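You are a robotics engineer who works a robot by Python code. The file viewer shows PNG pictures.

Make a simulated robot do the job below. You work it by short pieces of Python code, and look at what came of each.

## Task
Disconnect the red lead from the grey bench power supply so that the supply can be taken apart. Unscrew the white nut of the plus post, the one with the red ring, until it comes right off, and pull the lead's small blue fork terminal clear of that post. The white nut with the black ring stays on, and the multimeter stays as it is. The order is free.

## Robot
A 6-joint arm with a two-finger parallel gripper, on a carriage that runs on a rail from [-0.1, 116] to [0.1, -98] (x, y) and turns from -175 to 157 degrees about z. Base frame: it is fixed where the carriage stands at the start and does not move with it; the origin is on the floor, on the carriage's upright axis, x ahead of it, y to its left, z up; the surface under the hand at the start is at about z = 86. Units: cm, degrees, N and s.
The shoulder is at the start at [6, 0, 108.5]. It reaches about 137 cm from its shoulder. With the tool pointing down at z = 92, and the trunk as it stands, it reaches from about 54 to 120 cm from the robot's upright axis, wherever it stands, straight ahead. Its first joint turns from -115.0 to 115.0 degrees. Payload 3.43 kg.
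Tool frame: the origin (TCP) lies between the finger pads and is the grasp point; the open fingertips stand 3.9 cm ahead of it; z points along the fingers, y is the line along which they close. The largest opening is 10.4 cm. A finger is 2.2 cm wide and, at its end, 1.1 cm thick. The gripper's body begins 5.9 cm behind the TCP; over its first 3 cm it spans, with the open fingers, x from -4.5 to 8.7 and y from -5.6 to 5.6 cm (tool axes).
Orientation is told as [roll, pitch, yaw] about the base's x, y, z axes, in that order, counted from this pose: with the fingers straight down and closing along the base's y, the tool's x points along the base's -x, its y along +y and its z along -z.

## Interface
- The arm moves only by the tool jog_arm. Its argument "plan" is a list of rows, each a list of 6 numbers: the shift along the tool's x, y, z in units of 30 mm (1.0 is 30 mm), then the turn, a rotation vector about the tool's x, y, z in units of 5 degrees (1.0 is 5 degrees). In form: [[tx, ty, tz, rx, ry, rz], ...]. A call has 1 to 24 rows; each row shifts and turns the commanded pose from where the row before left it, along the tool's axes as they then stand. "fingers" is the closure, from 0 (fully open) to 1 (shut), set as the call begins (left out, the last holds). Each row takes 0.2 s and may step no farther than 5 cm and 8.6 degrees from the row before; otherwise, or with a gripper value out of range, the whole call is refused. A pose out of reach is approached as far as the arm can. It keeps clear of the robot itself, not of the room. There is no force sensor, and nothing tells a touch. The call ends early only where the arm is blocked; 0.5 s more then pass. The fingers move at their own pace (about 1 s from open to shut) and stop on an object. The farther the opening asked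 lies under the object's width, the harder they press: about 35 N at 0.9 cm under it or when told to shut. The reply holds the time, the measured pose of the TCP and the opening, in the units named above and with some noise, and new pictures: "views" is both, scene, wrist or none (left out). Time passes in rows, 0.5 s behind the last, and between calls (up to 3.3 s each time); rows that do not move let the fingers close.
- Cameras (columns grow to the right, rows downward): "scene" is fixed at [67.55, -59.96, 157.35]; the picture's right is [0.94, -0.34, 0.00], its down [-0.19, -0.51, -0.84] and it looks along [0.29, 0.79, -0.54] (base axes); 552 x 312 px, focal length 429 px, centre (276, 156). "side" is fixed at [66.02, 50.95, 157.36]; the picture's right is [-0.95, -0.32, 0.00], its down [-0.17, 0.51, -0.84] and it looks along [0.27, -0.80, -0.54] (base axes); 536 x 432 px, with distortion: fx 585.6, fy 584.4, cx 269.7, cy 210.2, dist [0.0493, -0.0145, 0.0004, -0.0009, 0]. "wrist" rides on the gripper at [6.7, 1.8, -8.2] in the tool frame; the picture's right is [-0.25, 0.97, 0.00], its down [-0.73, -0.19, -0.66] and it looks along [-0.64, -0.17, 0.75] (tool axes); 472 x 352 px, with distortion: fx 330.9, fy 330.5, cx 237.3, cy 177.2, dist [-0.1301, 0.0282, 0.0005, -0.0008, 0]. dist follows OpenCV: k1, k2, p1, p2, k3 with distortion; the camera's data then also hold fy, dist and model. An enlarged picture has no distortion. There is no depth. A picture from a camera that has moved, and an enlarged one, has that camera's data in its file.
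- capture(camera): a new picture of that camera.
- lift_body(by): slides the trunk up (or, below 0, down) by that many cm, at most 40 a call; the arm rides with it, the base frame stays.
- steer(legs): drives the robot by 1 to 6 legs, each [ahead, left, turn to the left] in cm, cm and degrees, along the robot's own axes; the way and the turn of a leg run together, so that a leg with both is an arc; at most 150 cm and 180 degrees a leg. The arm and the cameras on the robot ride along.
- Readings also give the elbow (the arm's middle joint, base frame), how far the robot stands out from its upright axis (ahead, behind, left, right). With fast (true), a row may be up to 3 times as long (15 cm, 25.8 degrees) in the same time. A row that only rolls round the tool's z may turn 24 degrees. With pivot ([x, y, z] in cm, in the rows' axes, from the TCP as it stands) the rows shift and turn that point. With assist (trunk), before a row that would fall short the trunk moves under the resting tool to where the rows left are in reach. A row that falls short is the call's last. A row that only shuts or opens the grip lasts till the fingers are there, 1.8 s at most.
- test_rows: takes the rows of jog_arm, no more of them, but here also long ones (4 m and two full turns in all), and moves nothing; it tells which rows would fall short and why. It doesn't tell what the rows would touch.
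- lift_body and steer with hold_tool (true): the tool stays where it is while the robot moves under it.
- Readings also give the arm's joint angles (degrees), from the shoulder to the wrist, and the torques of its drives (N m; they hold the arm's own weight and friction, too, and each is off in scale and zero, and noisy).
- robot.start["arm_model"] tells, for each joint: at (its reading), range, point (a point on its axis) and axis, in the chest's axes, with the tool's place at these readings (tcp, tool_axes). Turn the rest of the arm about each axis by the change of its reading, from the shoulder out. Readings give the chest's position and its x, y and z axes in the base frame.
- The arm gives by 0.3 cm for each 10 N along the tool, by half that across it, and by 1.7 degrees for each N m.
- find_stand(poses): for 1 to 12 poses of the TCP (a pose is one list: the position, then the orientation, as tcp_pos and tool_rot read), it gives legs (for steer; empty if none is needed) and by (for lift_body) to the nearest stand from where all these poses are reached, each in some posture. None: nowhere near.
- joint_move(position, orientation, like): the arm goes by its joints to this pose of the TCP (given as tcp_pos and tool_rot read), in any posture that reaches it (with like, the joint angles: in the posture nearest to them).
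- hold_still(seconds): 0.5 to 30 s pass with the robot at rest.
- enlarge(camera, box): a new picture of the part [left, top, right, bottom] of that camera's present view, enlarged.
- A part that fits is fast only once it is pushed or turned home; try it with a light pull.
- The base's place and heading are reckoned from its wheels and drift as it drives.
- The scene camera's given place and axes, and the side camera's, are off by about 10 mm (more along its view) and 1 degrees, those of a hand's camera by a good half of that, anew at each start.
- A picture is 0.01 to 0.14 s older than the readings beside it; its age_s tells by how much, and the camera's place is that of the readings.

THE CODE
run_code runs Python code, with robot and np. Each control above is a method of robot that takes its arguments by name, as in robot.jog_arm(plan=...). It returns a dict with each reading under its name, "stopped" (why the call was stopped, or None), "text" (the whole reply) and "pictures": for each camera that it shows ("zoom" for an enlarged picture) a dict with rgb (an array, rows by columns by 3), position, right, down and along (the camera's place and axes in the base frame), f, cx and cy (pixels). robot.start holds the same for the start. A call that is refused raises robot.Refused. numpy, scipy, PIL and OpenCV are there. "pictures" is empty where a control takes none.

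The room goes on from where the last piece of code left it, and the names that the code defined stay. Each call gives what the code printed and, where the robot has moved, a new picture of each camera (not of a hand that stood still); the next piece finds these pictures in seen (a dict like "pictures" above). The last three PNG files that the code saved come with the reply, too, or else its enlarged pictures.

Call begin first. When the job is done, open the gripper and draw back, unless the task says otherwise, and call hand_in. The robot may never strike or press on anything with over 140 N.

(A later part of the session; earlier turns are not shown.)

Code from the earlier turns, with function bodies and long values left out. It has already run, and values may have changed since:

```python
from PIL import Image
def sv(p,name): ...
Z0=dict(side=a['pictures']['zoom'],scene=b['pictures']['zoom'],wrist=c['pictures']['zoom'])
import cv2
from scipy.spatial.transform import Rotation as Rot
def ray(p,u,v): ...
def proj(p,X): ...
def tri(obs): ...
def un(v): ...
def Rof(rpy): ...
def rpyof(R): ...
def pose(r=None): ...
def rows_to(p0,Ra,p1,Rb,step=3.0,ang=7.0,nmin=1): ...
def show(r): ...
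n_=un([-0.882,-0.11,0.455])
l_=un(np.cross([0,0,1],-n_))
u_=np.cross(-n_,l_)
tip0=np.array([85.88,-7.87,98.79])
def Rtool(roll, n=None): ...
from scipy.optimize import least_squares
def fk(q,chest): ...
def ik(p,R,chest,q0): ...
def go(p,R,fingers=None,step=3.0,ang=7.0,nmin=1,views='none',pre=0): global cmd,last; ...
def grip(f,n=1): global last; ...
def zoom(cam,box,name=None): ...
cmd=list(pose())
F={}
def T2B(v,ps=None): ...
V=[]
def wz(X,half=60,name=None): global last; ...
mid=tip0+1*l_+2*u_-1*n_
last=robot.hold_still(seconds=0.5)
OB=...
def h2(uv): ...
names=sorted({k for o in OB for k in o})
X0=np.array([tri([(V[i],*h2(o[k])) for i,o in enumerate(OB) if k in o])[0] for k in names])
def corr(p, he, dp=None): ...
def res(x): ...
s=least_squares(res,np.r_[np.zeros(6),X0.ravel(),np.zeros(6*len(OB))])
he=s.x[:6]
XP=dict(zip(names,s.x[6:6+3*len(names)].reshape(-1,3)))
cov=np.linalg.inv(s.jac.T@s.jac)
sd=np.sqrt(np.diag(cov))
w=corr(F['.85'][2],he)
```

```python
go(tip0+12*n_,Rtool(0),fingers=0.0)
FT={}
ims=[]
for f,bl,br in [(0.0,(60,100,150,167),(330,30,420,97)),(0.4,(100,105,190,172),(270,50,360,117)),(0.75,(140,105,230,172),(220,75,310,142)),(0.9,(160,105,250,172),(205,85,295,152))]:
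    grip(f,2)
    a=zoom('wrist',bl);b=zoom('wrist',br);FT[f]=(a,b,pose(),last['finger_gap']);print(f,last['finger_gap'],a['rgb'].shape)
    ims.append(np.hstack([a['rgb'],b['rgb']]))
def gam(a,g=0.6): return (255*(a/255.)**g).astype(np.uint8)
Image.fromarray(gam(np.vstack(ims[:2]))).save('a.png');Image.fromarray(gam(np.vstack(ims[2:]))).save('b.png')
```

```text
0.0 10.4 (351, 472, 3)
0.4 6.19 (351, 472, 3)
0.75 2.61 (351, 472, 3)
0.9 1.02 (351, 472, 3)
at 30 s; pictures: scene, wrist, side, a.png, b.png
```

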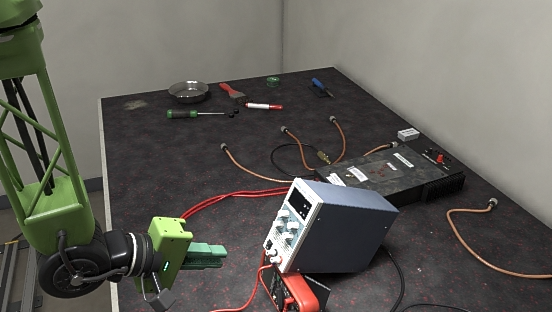

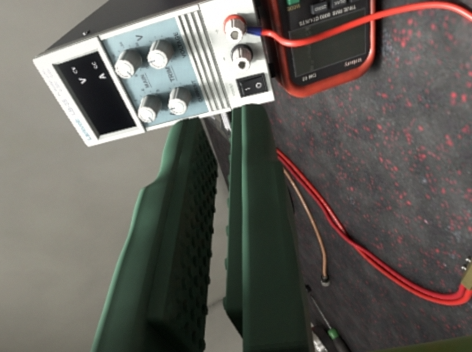

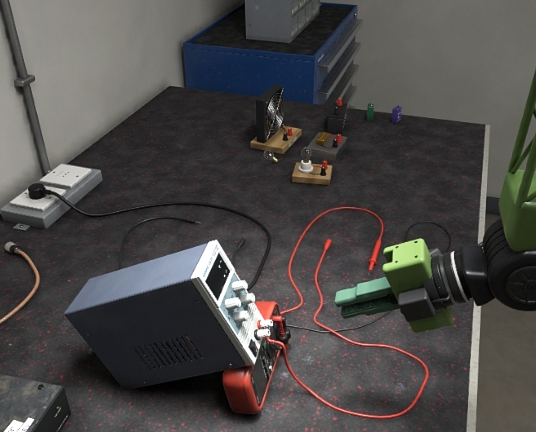

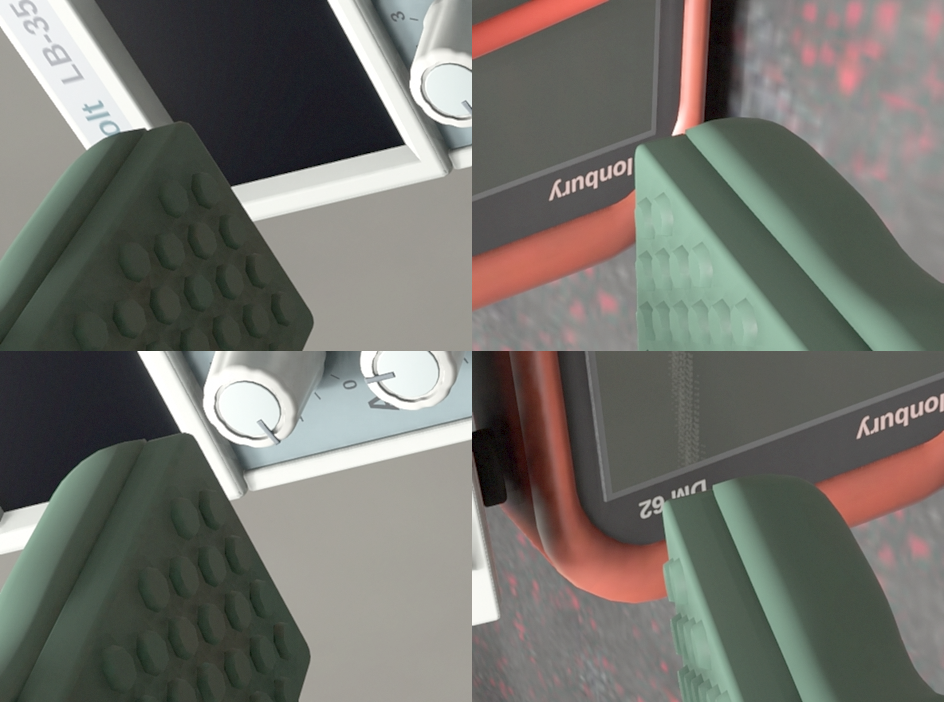

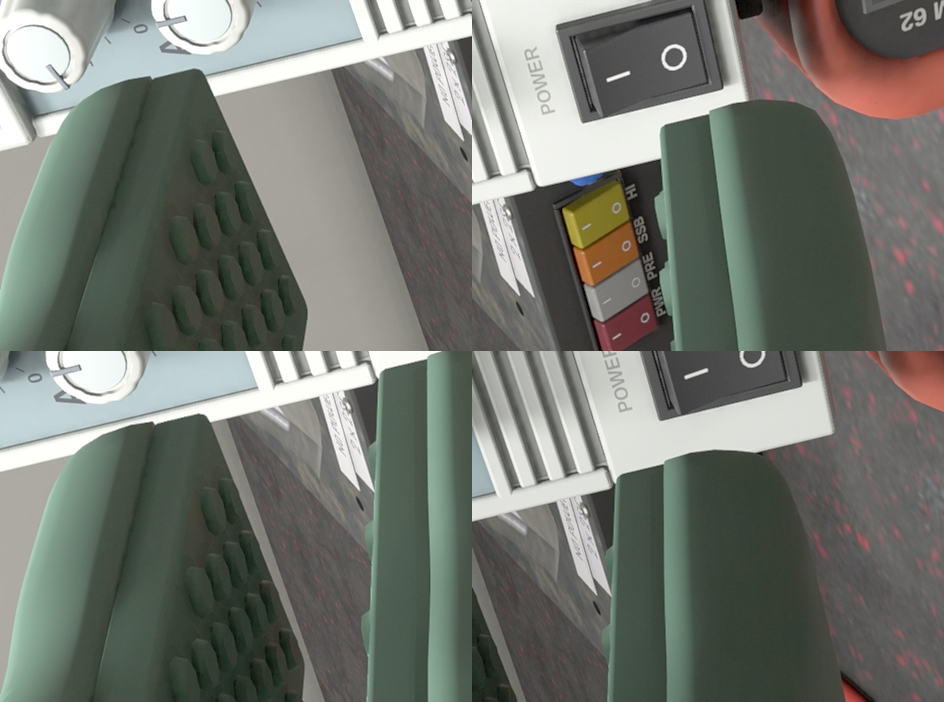

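```python
FO={0.0:((187,122),(314,323),(165,146)),0.4:((192,82),(311,306),(193,151)),0.75:((201,69),(308,314),(190,126)),0.9:((207,64),(305,317),(144,127))}
W0=dict(Z0['wrist']);W0['pose']=pose(robot.start)
OB0=dict(red=(180,92),blk=(224,73),plus=(202,148),minus=(246,131),O=(291,69),vt=(210,191),ct=(299,153),vm=(215,239),cm=(310,203))
N=len(names)
def res2(x):
    he=x[:6];X=x[6:6+3*N].reshape(-1,3);D=x[6+3*N:6+3*N+42].reshape(-1,6);g=x[6+3*N+42:];r=[]
    for i,o in enumerate(OB):
        q=corr(V[i],he,D[i])
        for k,uv in o.items(): r+=list((proj(q,X[names.index(k)])-h2(uv))/0.7)
    q=corr(W0,he,D[6])
    for k,uv in OB0.items(): r+=list((proj(q,X[names.index(k)])-uv)/1.5)
    w,y0=g[:2]
    for j,(f,(ln,lf,rn)) in enumerate(FO.items()):
        a,b,ps,gap=FT[f];z=g[2+j];y=10.4*(1-f)/2+y0
        r+=list((proj(corr(a,he),T2B((w,-y,z),ps))-ln)/4)+list((proj(corr(a,he),T2B((-w,-y,z),ps))-lf)/4)+list((proj(corr(b,he),T2B((w,y,z),ps))-rn)/4)
    r+=[(g[2]-3.9)/0.1]
    r+=list(he[:3]/0.5)+list(he[3:]/0.6)+list((D[:,:3]/0.02).ravel())+list((D[:,3:]/0.06).ravel())
    return np.array(r)
s2=least_squares(res2,np.r_[he,np.array([XP[k] for k in names]).ravel(),np.zeros(42),1.1,0,3.9,3.2,2.5,2.2])
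he=s2.x[:6];XP=dict(zip(names,s2.x[6:6+3*N].reshape(-1,3)))
sd=np.sqrt(np.diag(np.linalg.inv(s2.jac.T@s2.jac)))
print('cost',s2.cost,len(s2.fun),'he',he,sd[:6]);print('g',s2.x[-6:],sd[-6:])
for i,k in enumerate(names): print(k,XP[k],sd[6+3*i:9+3*i])
for ks in (['plus','minus','bfp','bfm','gp','gm'],['vt','ct','vm','cm']):
    A=np.array([XP[k] for k in ks]);U,S_,Vt=np.linalg.svd(A-A.mean(0));print(np.round(Vt[2],3).tolist(),S_)
```

```text
cost 67.4920029997436 215 he [ 0.72  0.08  0.88  0.6  -1.07  0.01] [0.02 0.07 0.07 0.11 0.1  0.12]
g [1.08 0.08 3.8  3.03 2.36 2.06] [0.01 0.01 0.08 0.08 0.09 0.09]
O [86.94 -3.73 97.16] [0.05 0.02 0.03]
bfm [87.62 -9.88 96.21] [0.06 0.02 0.04]
bfp [86.66 -2.13 96.27] [0.06 0.05 0.04]
blk [86.03 -6.25 98.44] [0.06 0.02 0.03]
cm [ 89.36  -3.94 105.02] [0.06 0.03 0.04]
ct [ 88.29  -4.08 102.9 ] [0.05 0.02 0.03]
gm [89.04 -9.74 99.1 ] [0.05 0.02 0.03]
gp [88.1  -1.97 99.18] [0.05 0.03 0.03]
minus [88.27 -5.97 98.71] [0.05 0.02 0.03]
plus [88.46 -7.9  98.64] [0.05 0.02 0.03]
red [86.23 -8.17 98.41] [0.06 0.02 0.03]
vm [ 89.84  -7.51 104.97] [0.06 0.03 0.04]
vt [ 88.74  -7.59 102.9 ] [0.06 0.02 0.03]
[0.894, 0.111, -0.433] [8.04 3.45 0.1 ]
[-0.878, -0.119, 0.463] [3.57 2.36 0.02]
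at 30 s; pictures: none, as the robot has not moved
```

```python
n_=un([-0.886,-0.112,0.449]); l_=un(np.cross([0,0,1],-n_)); u_=np.cross(-n_,l_)
tip=XP['red'].copy()
B=np.column_stack([l_,u_,n_])
def loc(X): return B.T@(np.array(X)-tip)
VC=[corr(v,he) for v in V]
se=tri([(VC[i],*h2(uv)) for i,uv in {0:(716,182),1:(711,222),3:(173,394),4:(659,437),5:(726,204)}.items()]);print('sleeve end',loc(se[0]),se[1])
si=tri([(VC[i],*h2(uv)) for i,uv in {0:(643,174),1:(640,216),3:(243,404),5:(652,198)}.items()]);print('sleeve in',loc(si[0]),si[1])
for k in XP: print(k,loc(XP[k]))
cur={5:[(726,204),(765,210),(800,230),(830,260),(870,275),(940,273)],3:[(173,394),(130,383),(95,392),(60,414),(25,429),(0,431)],0:[(716,182),(755,190),(790,215),(830,238),(880,240),(940,231)]}
def dcurve(pt,c):
    c=np.array([h2(x) for x in c]);best=1e9
    for a,b in zip(c[:-1],c[1:]):
        t=np.clip((pt-a)@(b-a)/((b-a)@(b-a)),0,1);best=min(best,np.linalg.norm(pt-a-t*(b-a)))
    return best
for uv in [(659,437),(668,470),(674,520),(682,570),(705,630),(745,680)]:
    o,d=ray(VC[4],*h2(uv));ts=np.arange(10,25,.02)
    e=[sum(dcurve(proj(VC[i],o+t*d),c)**2 for i,c in cur.items()) for t in ts];j=np.argmin(e);print(loc(o+ts[j]*d),round(e[j],1))
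SB=[225,285,315,360]
ref_side=zoom('side',SB,'a.png');ref_scene=zoom('scene',[245,232,325,277],'b.png')
z=wz(tip,39,'c.png')
```

```text
sleeve end [ 0.62 -1.58 -1.43] [0.04, 0.04, 0.12, 0.08, 0.09]
sleeve in [ 0.29 -0.68 -1.5 ] [0.02, 0.06, 0.12, 0.1]
O [ 4.32 -0.55 -1.68]
bfm [-1.87 -1.45 -2.02]
bfp [ 5.94 -1.38 -2.02]
blk [ 1.93  0.05 -0.02]
cm [ 3.8   7.53 -0.28]
ct [ 3.8   5.16 -0.26]
gm [-1.91  1.78 -1.99]
gp [ 5.92  1.86 -2.  ]
minus [ 1.93  1.29 -1.92]
plus [-0.01  1.22 -1.9 ]
red [0. 0. 0.]
vm [ 0.2   7.51 -0.33]
vt [ 0.26  5.16 -0.27]
[ 0.73 -1.67 -1.58] 29.8
[ 0.87 -2.1  -1.45] 13.5
[ 1.04 -2.48 -0.78] 22.7
[ 1.16 -2.81 -0.03] 17.2
[ 1.25 -3.49  0.51] 96.0
[ 0.99 -3.99  1.31] 1955.7
at 30 s; pictures: a.png, b.png, c.png
```

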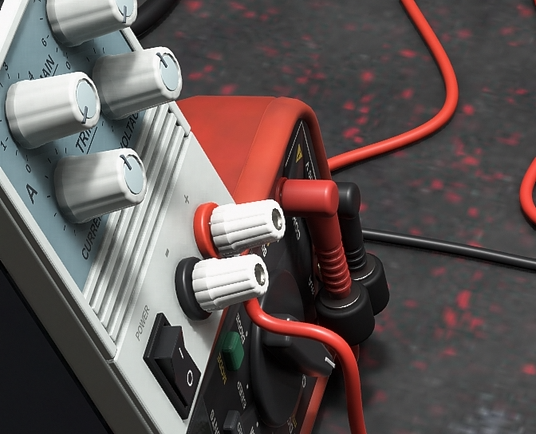

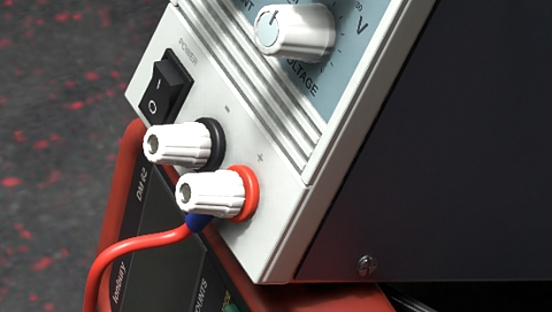

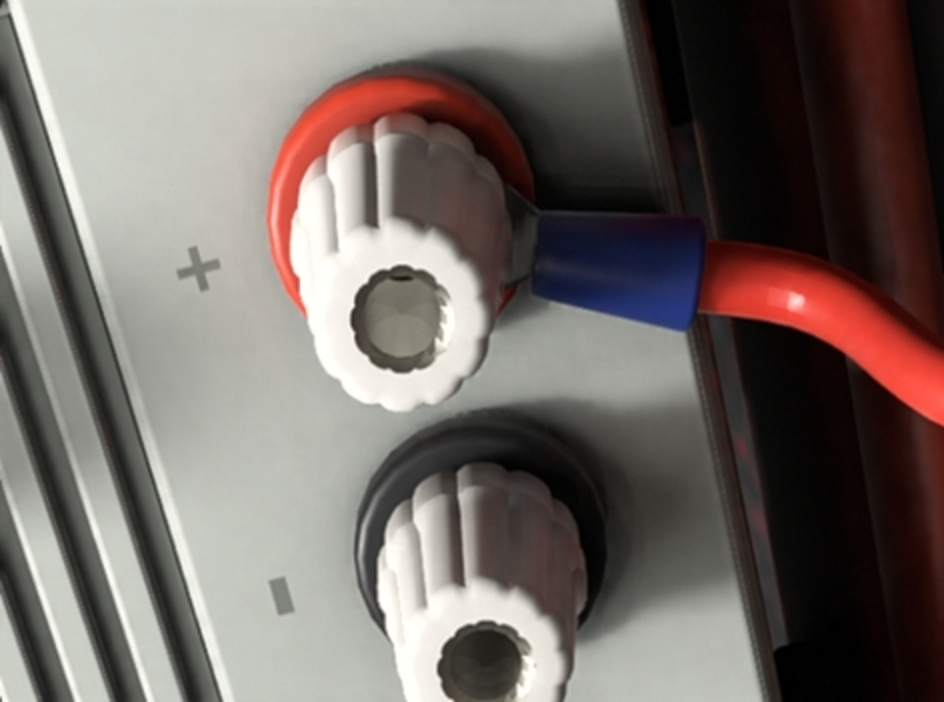

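```python
def meas(k=3):
    ps=[];Rs=[]
    global last
    for i in range(k):
        last=robot.hold_still(seconds=0.5);p,R=pose();ps.append(p);Rs.append(R)
    return np.mean(ps,0),Rot.from_matrix(np.array(Rs)).mean().as_matrix()
def err(m=None):
    p,R=m or pose()
    return B.T@(p-cmd[0]), B.T@np.degrees(Rot.from_matrix(R@cmd[1].T).as_rotvec())
def settle(it=2,k=2):
    global cmd
    tgt=list(cmd)
    for i in range(it):
        m=meas(k);e=err(m)
        if np.abs(e[0]).max()<0.025 and np.abs(e[1]).max()<0.15: break
        cmd=list(m);go(*tgt)
    m=meas(k);print('err',*err(m));return m
def fg(gap): return float(np.clip(1-gap/10.4,0,1))
E=0.45
def npose(roll,d,e=None,off=(0,0)):
    R=Rtool(roll);e=E if e is None else e
    return tip+d*n_+e*R[:,0]+off[0]*l_+off[1]*u_,R
go(*npose(0,5),fingers=fg(1.6));print(*err());settle()
go(*npose(0,2.6),step=1);settle();show(last)
z=wz(tip,55,'c.png');zc=corr(z,he);print(proj(zc,tip)*2+.5,[proj(zc,T2B(v))*2+.5 for v in [(1.08,-.88,2.17),(-1.08,-.88,2.17),(1.08,.88,2.17)]])
zoom('side',SB,'a.png');zoom('scene',[235,232,315,277],'b.png');
```

```text
[0.   0.17 0.15] [-0.09  0.08  0.49]
err [ 0.03  0.01 -0.1 ] [-0.09 -0.    0.45]
err [-0.06 -0.04  0.12] [-0.09  0.04  0.13]
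t 40.7 pos [83.87, -8.98, 99.59] rot [-63.4, 0.1, 97.3] gap 1.6 stop None 
  q [10.8, 44.3, 0.0, 131.0, -18.8, -58.9, -88.5] tq [-1.46, -52.83, 1.7, -5.89, 0.34, -1.32, -0.08]
[369.62 343.58] [array([ 48.56, 138.1 ]), array([220.86, 557.56]), array([476.94,  33.51])]
at 41 s; pictures: scene, wrist, side, c.png, a.png, b.png
```

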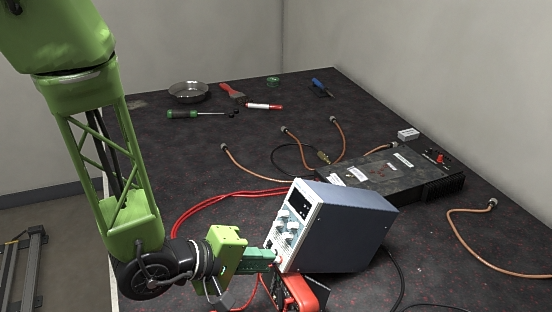

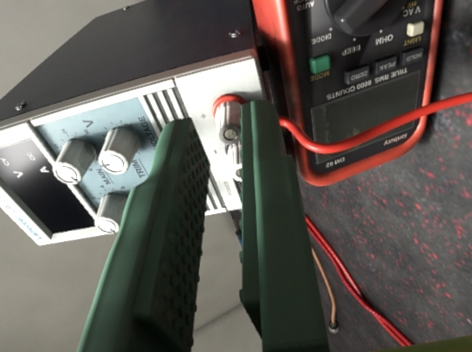

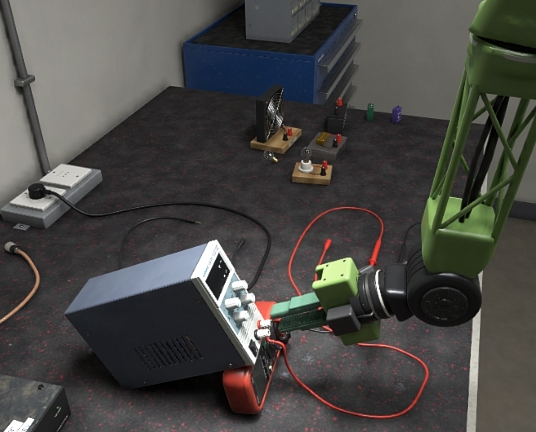

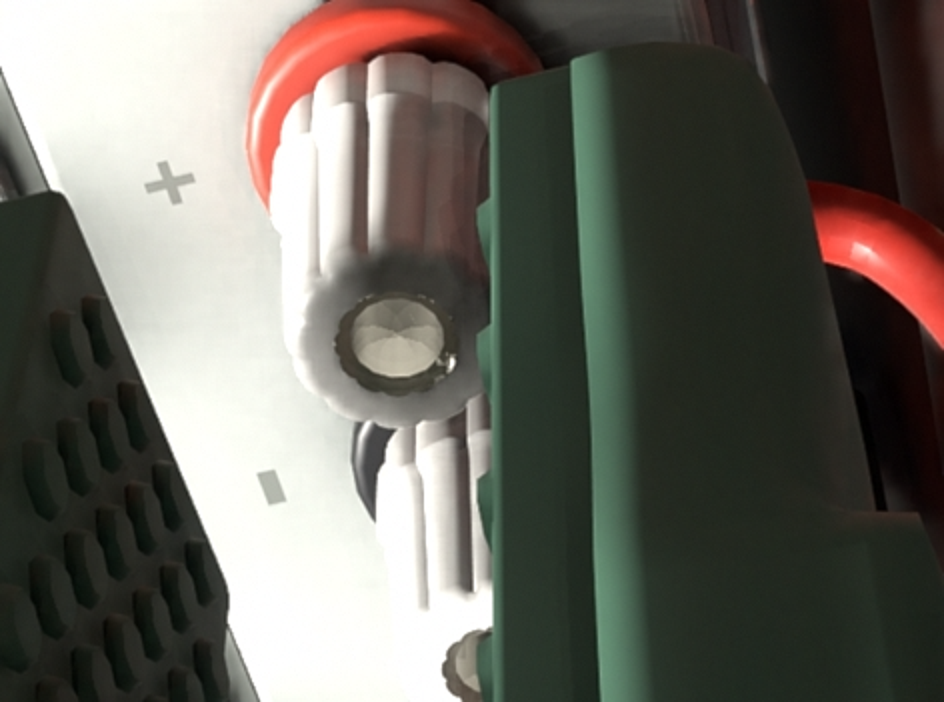

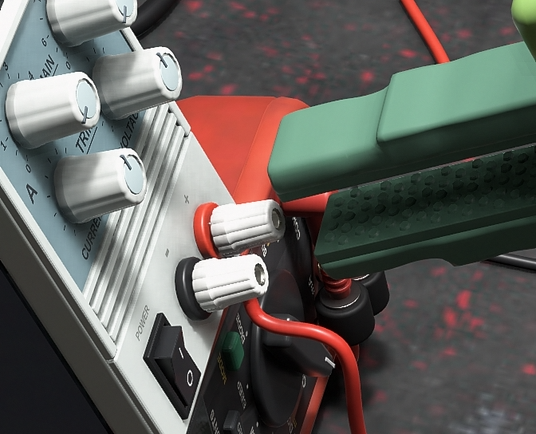

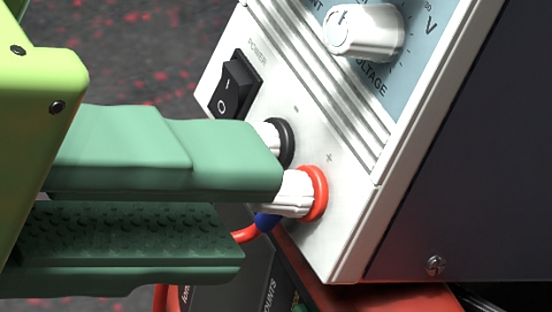

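```python
def camtool(p,ps):
    A=np.column_stack([p['right'],p['down'],p['along']]);return ps[1].T@(np.array(p['position'])-ps[0]),ps[1].T@A
ref=None
for v in V+[z]+[dict(FT[f][k],pose=FT[f][2]) for f in FT for k in (0,1)]:
    c,A=camtool(v,v['pose']);ref=A if ref is None else ref
    print(c,np.degrees(Rot.from_matrix(A@ref.T).as_rotvec()))
for i in range(6):
    r=robot.hold_still(seconds=0.5);p=robot.capture(camera='wrist');print(r['tcp_pos'],r['tool_rot'],r['finger_gap'],p['pictures']['wrist']['position'],np.round(p['pictures']['wrist']['along'],4).tolist())
print(p.keys())
w=corr(F['.85'][2],he)
for v in [(1.08,-.87,2.17),(-1.08,-.87,2.17),(1.08,.87,2.17)]:
    print(v,proj(w,T2B(v,F['.85'][3])).round(0))
```

```text
[ 6.81  1.66 -8.28] [ 0.  0. -0.]
[ 6.71  1.59 -8.28] [ 0.    0.05 -0.05]
[ 6.63  1.72 -8.17] [0.08 0.02 0.16]
[ 6.7   1.91 -8.23] [ 0.06  0.24 -0.11]
[ 6.75  1.82 -8.28] [0.09 0.05 0.04]
[ 6.71  1.91 -8.14] [-0.02 -0.07  0.12]
[ 6.67  1.73 -8.32] [-0.02  0.17  0.06]
[ 6.88  1.71 -8.15] [ 0.03 -0.03  0.04]
[ 6.88  1.71 -8.15] [ 0.03 -0.03  0.04]
[ 6.88  1.71 -8.16] [ 0.03 -0.03  0.04]
[ 6.88  1.71 -8.16] [ 0.03 -0.03  0.04]
[ 6.88  1.71 -8.16] [ 0.03 -0.03  0.04]
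[ 6.88  1.71 -8.16] [ 0.03 -0.03  0.04]
[ 6.88  1.71 -8.16] [ 0.03 -0.03  0.04]
[ 6.88  1.71 -8.16] [ 0.03 -0.03  0.04]
[83.87, -8.98, 99.59] [-63.4, 0.1, 97.3] 1.6 [ 76.57 -16.64 101.78] [0.6633, 0.7233, -0.1918]
[83.87, -8.98, 99.59] [-63.4, 0.1, 97.3] 1.6 [ 76.57 -16.64 101.78] [0.6633, 0.7233, -0.1918]
[83.87, -8.98, 99.59] [-63.4, 0.1, 97.3] 1.6 [ 76.57 -16.64 101.78] [0.6633, 0.7233, -0.1918]
[83.87, -8.98, 99.59] [-63.4, 0.1, 97.3] 1.6 [ 76.57 -16.64 101.78] [0.6633, 0.7233, -0.1918]
[83.87, -8.98, 99.59] [-63.4, 0.1, 97.3] 1.6 [ 76.57 -16.64 101.78] [0.6633, 0.7234, -0.1918]
[83.87, -8.98, 99.59] [-63.4, 0.1, 97.3] 1.6 [ 76.57 -16.64 101.78] [0.6633, 0.7234, -0.1918]
dict_keys(['stopped', 'text', 'taken', 'pictures'])
(1.08, -0.87, 2.17) [147. 129.]
(-1.08, -0.87, 2.17) [184. 221.]
(1.08, 0.87, 2.17) [241. 106.]
at 44 s; pictures: scene, wrist, side
```

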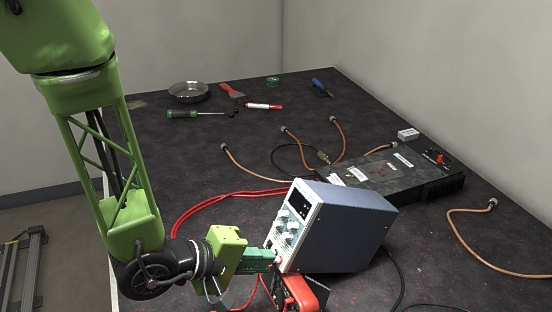

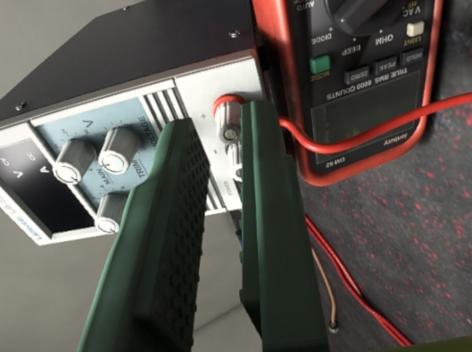

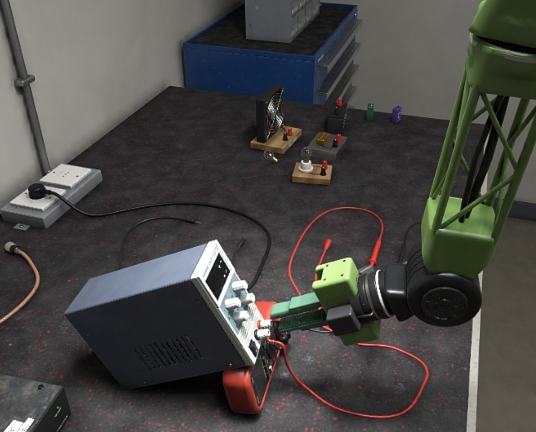

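```python
allp=V+[z,dict(FT[0.0][0],pose=FT[0.0][2]),dict(F['.85'][2],pose=F['.85'][3]),W0]
cs=[camtool(v,v['pose']) for v in allp]
c_t=np.mean([c for c,A in cs],0);print(c_t)
def orth(A): U,_,Vt=np.linalg.svd(A);return U@Vt
A_t=orth(np.mean([A for c,A in cs],0));print(A_t.T.round(4).tolist())
c_t=np.clip(c_t,[6.67,1.77,-8.23],[6.73,1.83,-8.17])
def cpose(p):
    A=orth(np.column_stack([p['right'],p['down'],p['along']]).astype(float));R=A@A_t.T
    return np.array(p['position'])-R@c_t,R
V2=V+[z];OB2=OB+[dict(red=(395,343),plus=(169,182),minus=(271,487))]
def res3(x):
    he=x[:6];X=x[6:6+3*N].reshape(-1,3);g=x[6+3*N:];r=[]
    for i,o in enumerate(OB2):
        q=corr(V2[i],he)
        for k,uv in o.items(): r+=list((proj(q,X[names.index(k)])-h2(uv))/(0.7 if i<6 else 1.4))
    q=corr(W0,he)
    for k,uv in OB0.items(): r+=list((proj(q,X[names.index(k)])-uv)/1.5)
    w,y0,dx,dy=g[:4]
    for j,(f,(ln,lf,rn)) in enumerate(FO.items()):
        a,b,ps,gap=FT[f];zz=g[4+j];y=10.4*(1-f)/2+y0;ps=cpose(a)
        r+=list((proj(corr(a,he),T2B((w+dx,-y+dy,zz),ps))-ln)/4)+list((proj(corr(a,he),T2B((-w+dx,-y+dy,zz),ps))-lf)/4)+list((proj(corr(b,he),T2B((w+dx,y+dy,zz),ps))-rn)/4)
    r+=[(g[4]-3.9)/0.1,dx/0.03,dy/0.03]
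    r+=list(he[:3]/0.5)+list(he[3:]/0.6)
    return np.array(r)
s3=least_squares(res3,np.r_[he,np.array([XP[k] for k in names]).ravel(),1.1,0,0,0,3.9,3.2,2.5,2.2])
he=s3.x[:6];XP=dict(zip(names,s3.x[6:6+3*N].reshape(-1,3)))
sd=np.sqrt(np.diag(np.linalg.inv(s3.jac.T@s3.jac)))
print('cost',s3.cost,len(s3.fun),'he',he,sd[:6]);print('g',s3.x[-8:],sd[-8:])
for i,k in enumerate(names): print(k,XP[k],loc(XP[k]),sd[6+3*i:9+3*i])
print(err(cpose(z)))
print(s3.fun.round(1))
```

```text
[ 6.75  1.75 -8.25]
[[-0.2517, 0.9678, 0.0005], [-0.7303, -0.1896, -0.6563], [-0.6351, -0.1655, 0.7545]]
cost 319.5964918735159 181 he [ 0.59  0.06  0.82  0.52 -0.99  0.62] [0.01 0.04 0.03 0.06 0.06 0.07]
g [ 1.05  0.07 -0.02 -0.01  3.68  2.89  2.2   1.9 ] [0.01 0.01 0.02 0.01 0.05 0.06 0.06 0.06]
O [86.98 -3.69 97.18] [ 4.36 -0.51 -1.71] [0.03 0.01 0.02]
bfm [87.58 -9.84 96.23] [-1.82 -1.44 -1.99] [0.04 0.01 0.02]
bfp [86.63 -2.13 96.33] [ 5.94 -1.34 -1.96] [0.05 0.04 0.03]
blk [86.06 -6.24 98.45] [ 1.93  0.07 -0.05] [0.03 0.01 0.02]
cm [ 89.41  -4.   105.07] [ 3.74  7.6  -0.29] [0.04 0.02 0.02]
ct [ 88.34  -4.09 102.94] [ 3.78  5.21 -0.29] [0.03 0.01 0.02]
gm [89.04 -9.76 99.08] [-1.93  1.77 -2.01] [0.03 0.01 0.02]
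gp [88.08 -2.   99.23] [ 5.89  1.9  -1.95] [0.04 0.02 0.02]
minus [88.31 -5.96 98.71] [ 1.93  1.32 -1.95] [0.03 0.01 0.02]
plus [88.49 -7.91 98.63] [-0.02  1.22 -1.93] [0.03 0.01 0.02]
red [86.26 -8.17 98.4 ] [ 0.    0.   -0.02] [0.03 0.01 0.02]
vm [ 89.92  -7.57 105.01] [ 0.13  7.58 -0.37] [0.05 0.02 0.02]
vt [ 88.79  -7.65 102.9 ] [ 0.2   5.18 -0.31] [0.04 0.02 0.02]
(array([-0.02, -0.01,  0.19]), array([-0.06, -0.07,  0.12]))
[ 2.8  1.   1.7  0.7  2.3  0.9  1.   0.5  0.6  0.8  1.3  0.3  2.2 -0.7  1.9  0.6  2.4  0.4  2.1  1.3  0.8  0.1  1.4 -2.2  1.5 -2.1  1.4 -2.4  0.9
 -2.6  1.5 -1.8  0.7 -3.4  0.9 -3.4  1.3 -2.7  1.5 -1.4  0.4 -1.8  1.7  1.9  1.  -2.5  1.4 -1.8  1.9 -0.1  1.3 -0.9  2.2 -1.   1.7  0.9  3.1  0.7
  1.   2.5  2.4  2.2  0.6 -1.5 -1.4 -0.4 -2.3  1.6 -2.   1.4 -2.5  1.3 -3.   1.4 -1.8  0.6 -2.1  1.2 -2.2  1.1 -2.4 -0.2 -3.9  1.6  1.4 -4.2  1.
 -3.   1.  -4.   0.6 -3.1  0.  -2.5  0.9 -0.8 -0.5 -3.7  0.5 -4.2 -0.6 -1.9  1.4 -4.2 -2.6  4.1 -2.7  3.  -2.3  3.1 -2.5  2.8 -1.8  3.  -1.8  4.1
 -2.   3.  -0.4  4.7 -1.9  3.1 -3.1  4.2 -1.5  0.3 -0.5  1.  -0.5  0.9 -2.3  0.6 -1.3  0.6 -2.   0.9 -1.4  0.6 -0.7  0.9 -3.3  1.  -3.4  1.2 -0.3
  2.1 -2.8  0.1  0.6  1.2  0.9  0.  -0.4 -2.  -0.4  1.   0.2 -0.1 -0.  -1.2  0.2  0.7  0.7 -0.6 -0.8  0.2 -0.9  0.5 -0.1 -0.5  0.6 -0.1 -2.2 -0.6
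 -0.5  1.2  0.1  1.6  0.9 -1.6  1. ]
at 44 s; pictures: none, as the robot has not moved
```

```python
def avgpose(p):
    a=cpose(p);b=p['pose'];return (a[0]+b[0])/2,Rot.from_matrix([a[1],b[1]]).mean().as_matrix()
def camat(p,ps,he):
    q=dict(p);A=ps[1]@A_t;pos=ps[0]+ps[1]@c_t+A@he[:3];A=A@Rot.from_rotvec(np.radians(he[3:])).as_matrix()
    q.update(position=pos,right=A[:,0],down=A[:,1],along=A[:,2]);return q
I0=(np.zeros(3),np.eye(3))
V3=V2+[W0];PS=[avgpose(v) for v in V3];M=len(V3)
OB3=[{k:h2(uv) for k,uv in o.items()} for o in OB2]+[OB0];SG=[.7]*6+[1.2,1.5]
def dpose(ps,d): return ps[0]+d[:3],Rot.from_rotvec(np.radians(d[3:])).as_matrix()@ps[1]
def res4(x):
    he=x[:6];X=x[6:6+3*N].reshape(-1,3);D=x[6+3*N:6+3*N+6*M].reshape(-1,6);g=x[6+3*N+6*M:];r=[]
    for i,o in enumerate(OB3):
        q=camat(V3[i],dpose(PS[i],D[i]),he)
        for k,uv in o.items(): r+=list((proj(q,X[names.index(k)])-uv)/SG[i])
    w,y0,z0,sl=g
    for j,(f,(ln,lf,rn)) in enumerate(FO.items()):
        a,b,ps,gap=FT[f];zz=z0-sl*10.4*f;y=10.4*(1-f)/2+y0;a=camat(a,I0,he);b=camat(b,I0,he)
        r+=list((proj(a,(w,-y,zz))-ln)/4)+list((proj(a,(-w,-y,zz))-lf)/4)+list((proj(b,(w,y,zz))-rn)/4)
    r+=[(z0-3.9)/0.1]
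    r+=list(he[:3]/0.5)+list(he[3:]/0.6)+list((D[:,:3]/0.05).ravel())+list((D[:,3:]/0.1).ravel())
    return np.array(r)
s4=least_squares(res4,np.r_[he,np.array([XP[k] for k in names]).ravel(),np.zeros(6*M),1.1,0,3.9,.185])
he=s4.x[:6];XP=dict(zip(names,s4.x[6:6+3*N].reshape(-1,3)));G=s4.x[-4:]
sd=np.sqrt(np.diag(np.linalg.inv(s4.jac.T@s4.jac)))
print('cost',s4.cost,len(s4.fun),'he',he,sd[:6]);print('g',G.round(3).tolist(),sd[-4:])
D=s4.x[6+3*N:6+3*N+6*M].reshape(-1,6);print(D)
for i,k in enumerate(names): print(k,XP[k],loc(XP[k]),sd[6+3*i:9+3*i])
ps=dpose(PS[6],D[6]);print('nut in tool',ps[1].T@(XP['red']-ps[0]),'err',err(ps))
def nut_tool(p,uv,x=None,zz=None):
    o,d=ray(camat(p,I0,he),*uv)
    t=(x-o[0])/d[0] if x is not None else (zz-o[2])/d[2]
    return o+t*d
print(nut_tool(z,h2((395,343)),x=-0.45))
```

```text
cost 34.671117763247246 227 he [ 0.56 -0.12  0.9   0.27 -0.73  0.11] [0.03 0.07 0.08 0.13 0.13 0.13]
g [1.069, 0.066, 3.806, 0.186] [0.01 0.01 0.08 0.  ]
[[ 0.   -0.01 -0.03 -0.    0.02 -0.02]
 [ 0.06  0.01  0.01 -0.05 -0.   -0.06]
 [-0.04  0.01  0.02  0.05 -0.02 -0.02]
 [ 0.01  0.   -0.02  0.03  0.04 -0.01]
 [-0.02 -0.08  0.03 -0.01 -0.03  0.01]
 [-0.02  0.05 -0.05 -0.04  0.02  0.06]
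 [-0.01  0.03  0.03 -0.    0.    0.03]
 [ 0.02 -0.01  0.01 -0.03 -0.04 -0.01]]
O [87.08 -3.7  97.05] [ 4.33 -0.59 -1.87] [0.07 0.04 0.05]
bfm [87.77 -9.88 96.1 ] [-1.89 -1.48 -2.2 ] [0.07 0.03 0.05]
bfp [86.78 -2.11 96.16] [ 5.95 -1.42 -2.17] [0.08 0.06 0.06]
blk [86.2  -6.23 98.32] [ 1.93  0.01 -0.23] [0.07 0.03 0.04]
cm [ 89.52  -3.91 104.93] [ 3.82  7.53 -0.46] [0.07 0.04 0.05]
ct [ 88.46  -4.04 102.81] [ 3.82  5.15 -0.46] [0.07 0.04 0.04]
gm [89.19 -9.74 99.01] [-1.93  1.76 -2.17] [0.07 0.03 0.04]
gp [88.25 -1.92 99.06] [ 5.95  1.83 -2.19] [0.07 0.04 0.05]
minus [88.43 -5.95 98.6 ] [ 1.93  1.27 -2.11] [0.07 0.03 0.04]
plus [88.62 -7.89 98.54] [-0.02  1.19 -2.09] [0.07 0.03 0.04]
red [86.4  -8.16 98.29] [-0.01 -0.03 -0.2 ] [0.07 0.03 0.04]
vm [ 89.96  -7.49 104.91] [ 0.21  7.5  -0.46] [0.08 0.04 0.05]
vt [ 88.9   -7.58 102.81] [ 0.25  5.15 -0.46] [0.07 0.03 0.04]
nut in tool [-0.44  0.03  2.97] err (array([-0.  , -0.  ,  0.17]), array([-0.07,  0.01,  0.14]))
[-0.45  0.03  2.98]
at 44 s; pictures: none, as the robot has not moved
```

```python
tip=XP['red'].copy()
cmd=list(ps);E=0.5
go(*npose(0,1.25),step=0.4);last=robot.hold_still(seconds=0.5);show(last);print(err())
WB=[176,70,296,160]
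def wzb(name=None,box=None):
    p=robot.enlarge(camera='wrist',box=box or WB)['pictures']['zoom'];p['pose']=pose()
    if name: Image.fromarray(p['rgb']).resize((p['rgb'].shape[1]*2,p['rgb'].shape[0]*2),Image.BICUBIC).save(name)
    return p
z=wzb('c.png');print(err(cpose(z)),proj(camat(z,I0,he),(-E,0,1.25))*2+.5)
zoom('side',SB,'a.png');zoom('scene',[235,232,315,277],'b.png');
```

```text
t 45.5 pos [85.41, -8.72, 98.98] rot [-63.4, 0.1, 97.3] gap 1.6 stop None 
  q [10.5, 45.2, 0.0, 129.2, -18.6, -58.1, -88.3] tq [0.42, -54.21, 3.25, -5.91, 0.6, -1.12, -0.05]
(array([ 0.07,  0.14, -0.  ]), array([-0.09,  0.04,  0.13]))
(array([0.  , 0.07, 0.08]), array([-0.07, -0.02,  0.27])) [411.79 735.01]
at 46 s; pictures: scene, wrist, side, c.png, a.png, b.png
```

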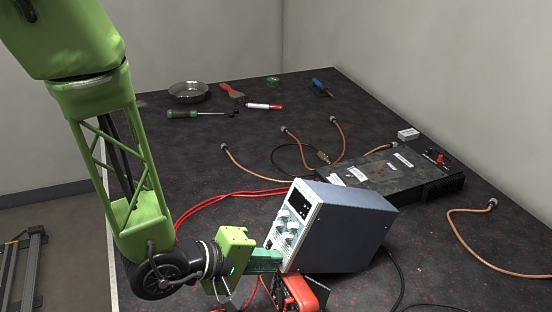

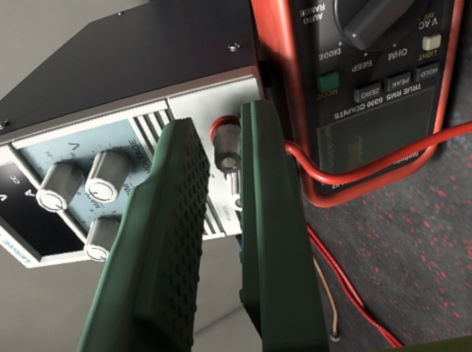

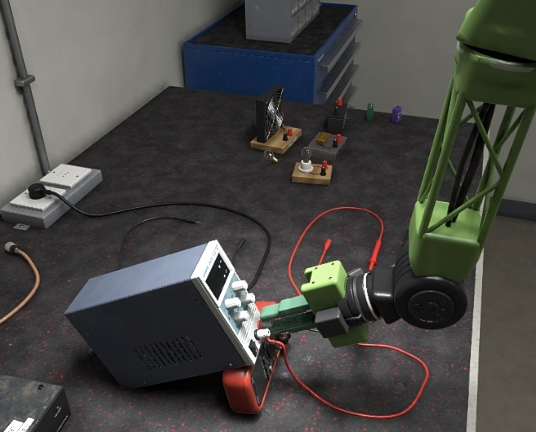

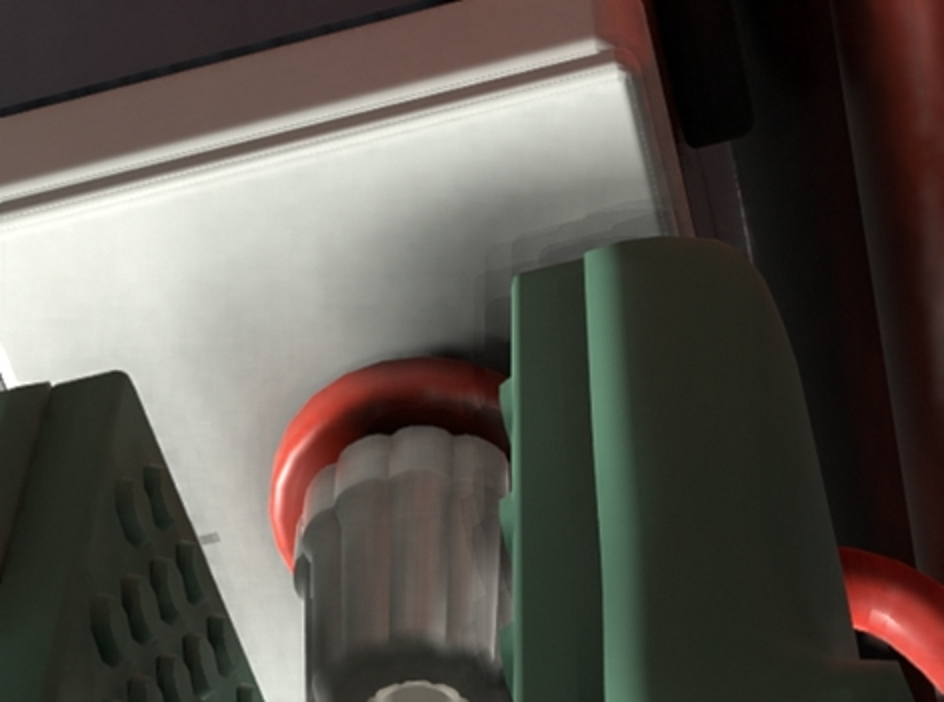

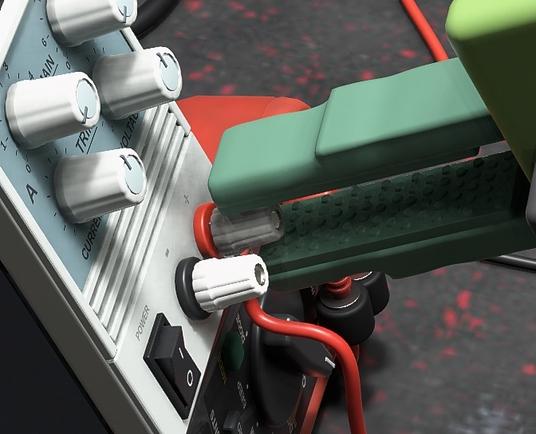

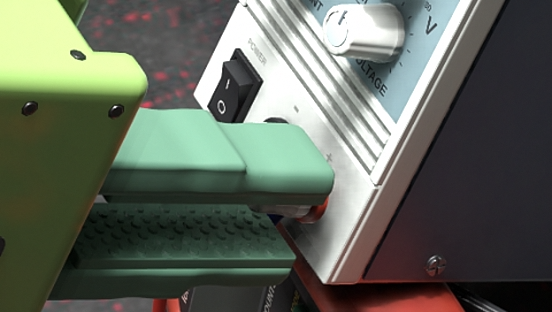

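```python
WB=[180,100,284,178]
ST=dict(roll=0,d=1.25,off=np.zeros(2))
def path(poses,fingers=None,pre=0):
    global last,cmd
    rows=[[0.]*6]*pre;c=list(cmd)
    for p,R in poses:
        rows+=rows_to(c[0],c[1],p,R,3,8.4);c=[p,R]
    while rows:
        kw={} if fingers is None else dict(fingers=fingers)
        last=robot.jog_arm(plan=rows[:24],views='none',**kw);rows=rows[24:]
        if last['stopped']:
            print('STOPPED',last['stopped'],last['text']);cmd=list(pose());raise RuntimeError('stopped')
    cmd=c;return last
def arc(roll,d=None,off=None,dang=7.5,fingers=None,pre=0):
    d=ST['d'] if d is None else d;off=ST['off'] if off is None else np.array(off,float)
    k=int(max(1,np.ceil(abs(roll-ST['roll'])/dang)))
    ps=[npose(ST['roll']+(roll-ST['roll'])*t,ST['d']+(d-ST['d'])*t,off=ST['off']+(off-ST['off'])*t) for t in np.arange(1,k+1)/k]
    path(ps,fingers,pre);ST.update(roll=roll,d=d,off=off);return last
def mark(p,pts,sc=2):
    im=cv2.resize(gam(p['rgb'],0.8),None,fx=sc,fy=sc,interpolation=cv2.INTER_CUBIC)
    for uv in pts:
        cv2.drawMarker(im,tuple(int(round(x*sc+(sc-1)/2)) for x in uv),(0,0,255),cv2.MARKER_CROSS,14,1)
    return im
def look(name=None,sc=1,dz=None):
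    z=wzb();c=camat(z,I0,he)
    im=mark(z,[proj(c,(-E,0,1.25 if dz is None else dz))],sc)
    s=zoom('side',SB2);s2=cv2.resize(s['rgb'],(int(s['rgb'].shape[1]*im.shape[0]/s['rgb'].shape[0]),im.shape[0]),interpolation=cv2.INTER_AREA)
    out=np.hstack([im,s2])
    if name: Image.fromarray(out).save(name)
    return z,s,out
SB2=SB
z0_,s0_,o0=look()
arc(-45);show(last);print(err(),err(cpose(wzb())))
z1_,s1_,o1=look()
arc(45);show(last);print(err(),err(cpose(wzb())))
z2_,s2_,o2=look()
Image.fromarray(np.vstack([o1,o0,o2])).save('a.png')
```

```text
t 47.2 pos [85.18, -8.71, 98.65] rot [-54.7, -39.0, 73.3] gap 1.6 stop None 
  q [10.5, 45.4, 0.0, 129.4, -18.9, -58.3, -43.2] tq [-0.59, -55.46, 0.97, -5.24, 0.35, -1.11, -0.41]
(array([-0.04,  0.1 ,  0.05]), array([-0.01,  0.1 ,  0.27])) (array([-0.04,  0.04, -0.1 ]), array([0.07, 0.27, 0.15]))
t 50.1 pos [85.55, -8.59, 99.24] rot [-54.6, 39.4, 121.4] gap 1.6 stop None 
  q [10.2, 44.9, 0.0, 129.0, -18.3, -57.6, -133.2] tq [-0.56, -52.53, 1.61, -5.0, 0.54, -1.12, -0.19]
(array([ 0.03,  0.09, -0.02]), array([-0.1 , -0.08,  0.18])) (array([-0.01,  0.11, -0.03]), array([-0.08, -0.13,  0.21]))
at 50 s; pictures: scene, wrist, side, a.png
```

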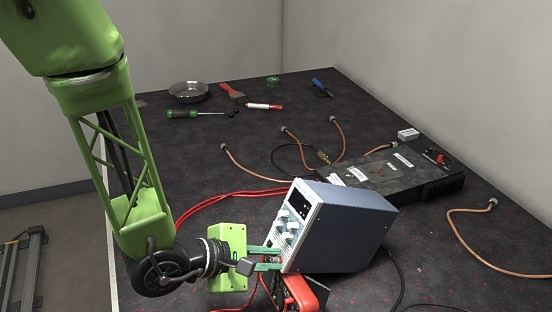

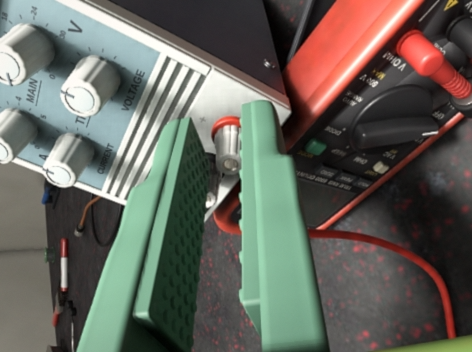

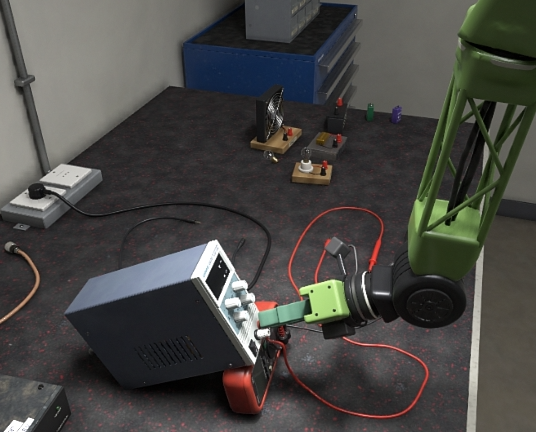

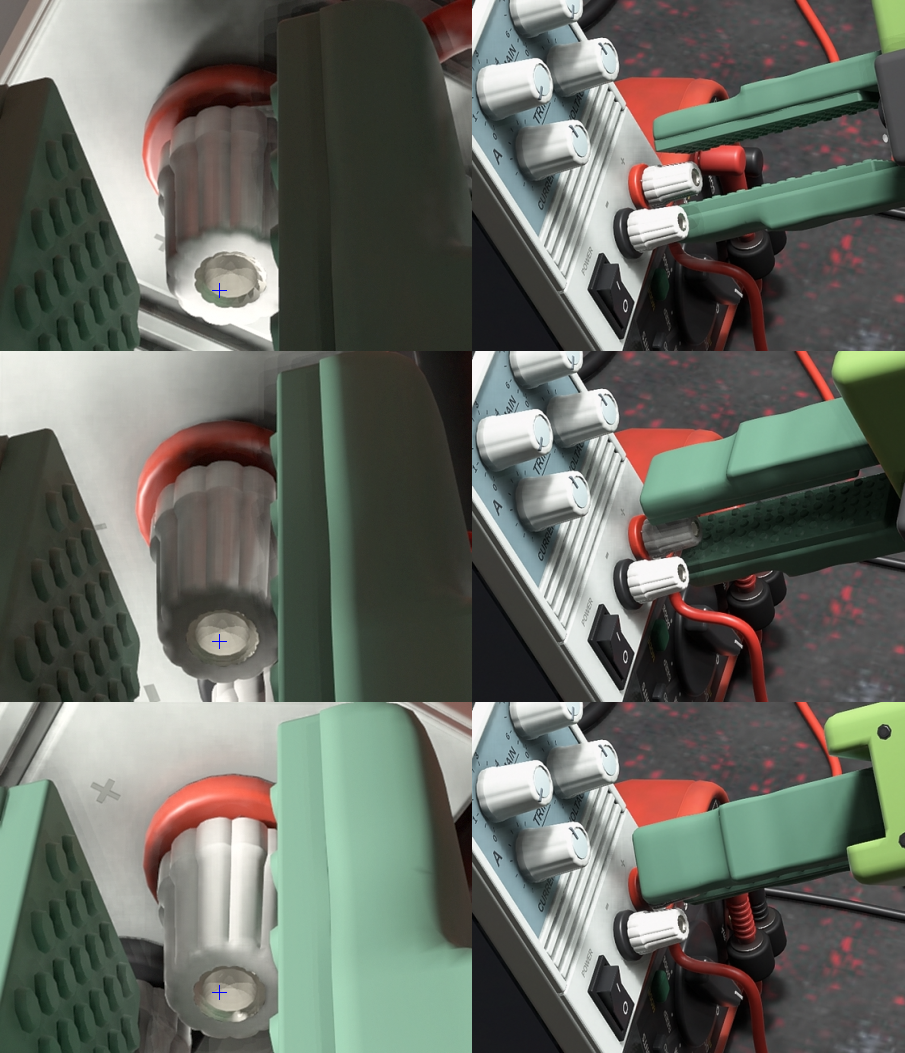

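```python
arc(-45,off=(0,-0.09))
za,sa,oa=look()
grip(fg(0.5),3);show(last)
zb,sb,ob=look()
Image.fromarray(np.vstack([oa,ob])).save('a.png')
def shift(a,b,box):
    x0,y0,x1,y1=box
    A=cv2.cvtColor(a['rgb'],cv2.COLOR_RGB2GRAY).astype(np.float32);Bm=cv2.cvtColor(b['rgb'],cv2.COLOR_RGB2GRAY).astype(np.float32)
    hp=lambda I:cv2.GaussianBlur(I,(0,0),1)-cv2.GaussianBlur(I,(0,0),5)
    r=cv2.matchTemplate(hp(Bm),hp(A)[y0:y1,x0:x1],cv2.TM_CCOEFF_NORMED);_,mx,_,(x,y)=cv2.minMaxLoc(r)
    def sp(a,b,c): return 0.5*(a-c)/(a-2*b+c)
    dx=sp(r[y,x-1],r[y,x],r[y,x+1]) if 0<x<r.shape[1]-1 else 0;dy=sp(r[y-1,x],r[y,x],r[y+1,x]) if 0<y<r.shape[0]-1 else 0
    return np.array([x+dx-x0,y+dy-y0,mx])
def drift(s): return shift(ref_side,s,(100,290,205,425)),shift(ref_side,s,(15,60,150,230))
print(drift(sa),drift(sb))
```

```text
t 53.8 pos [85.21, -8.67, 98.42] rot [-54.3, -39.4, 73.0] gap 1.19 stop None 
  q [10.5, 45.6, 0.0, 129.3, -18.9, -58.4, -42.9] tq [-1.22, -54.51, 0.97, -6.86, 0.65, -1.26, -0.11]
(array([0.06, 0.01, 1.  ]), array([0.06, 0.04, 1.  ])) (array([ 0.26, -0.17,  0.99]), array([ 0.26, -0.09,  0.99]))
at 54 s; pictures: scene, wrist, side, a.png
```

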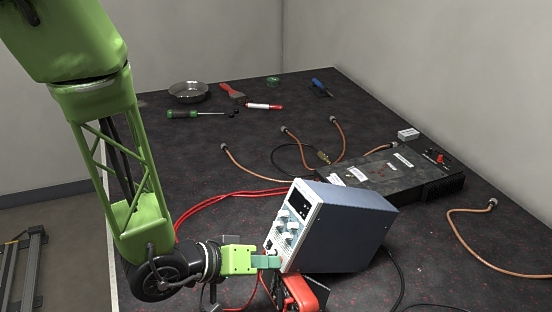

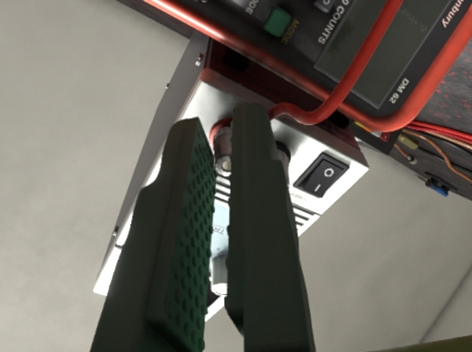

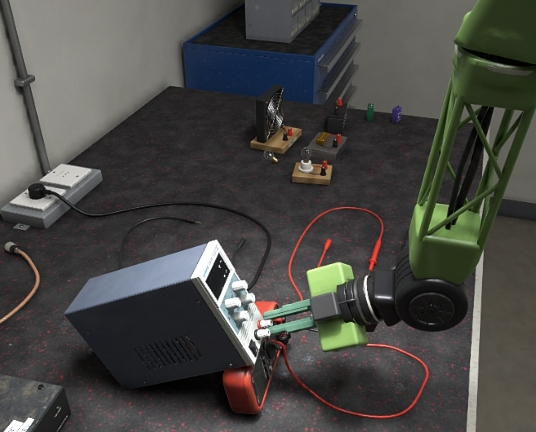

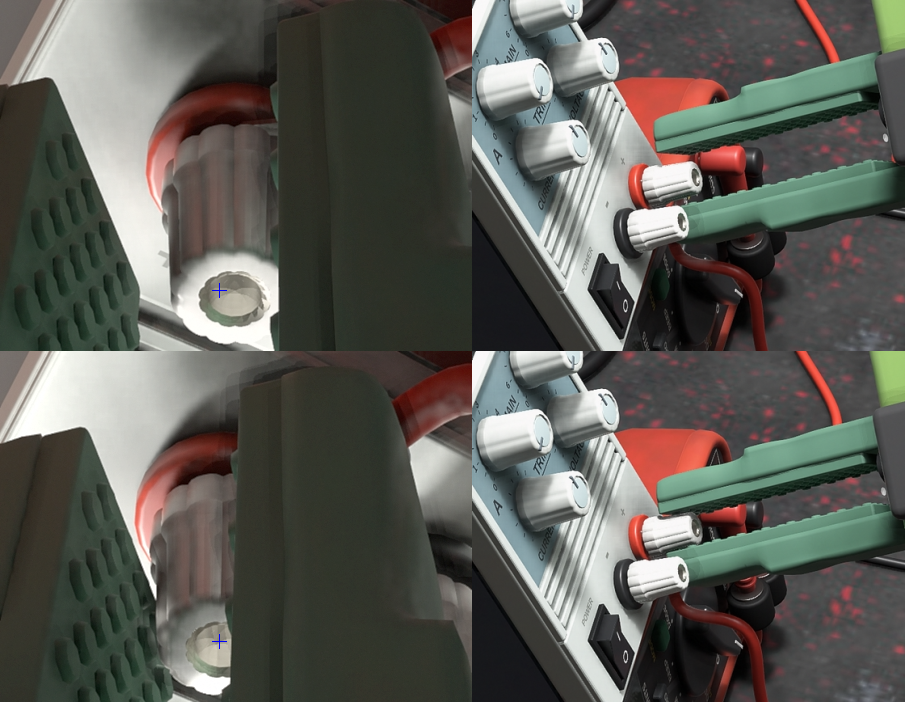

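```python
arc(-20,dang=3);show(last)
za,sa,oa=look();print(drift(sa))
Image.fromarray(np.vstack([ob,oa])).save('a.png')
```

```text
t 56.1 pos [85.28, -8.78, 98.56] rot [-62.2, -17.3, 88.1] gap 1.13 stop None 
  q [10.5, 45.5, 0.0, 129.3, -18.5, -58.6, -68.6] tq [-1.26, -54.38, 2.62, -4.58, 0.05, -0.73, -0.08]
(array([0.21, 0.47, 0.98]), array([0.39, 0.43, 0.96]))
at 56 s; pictures: scene, wrist, side, a.png
```

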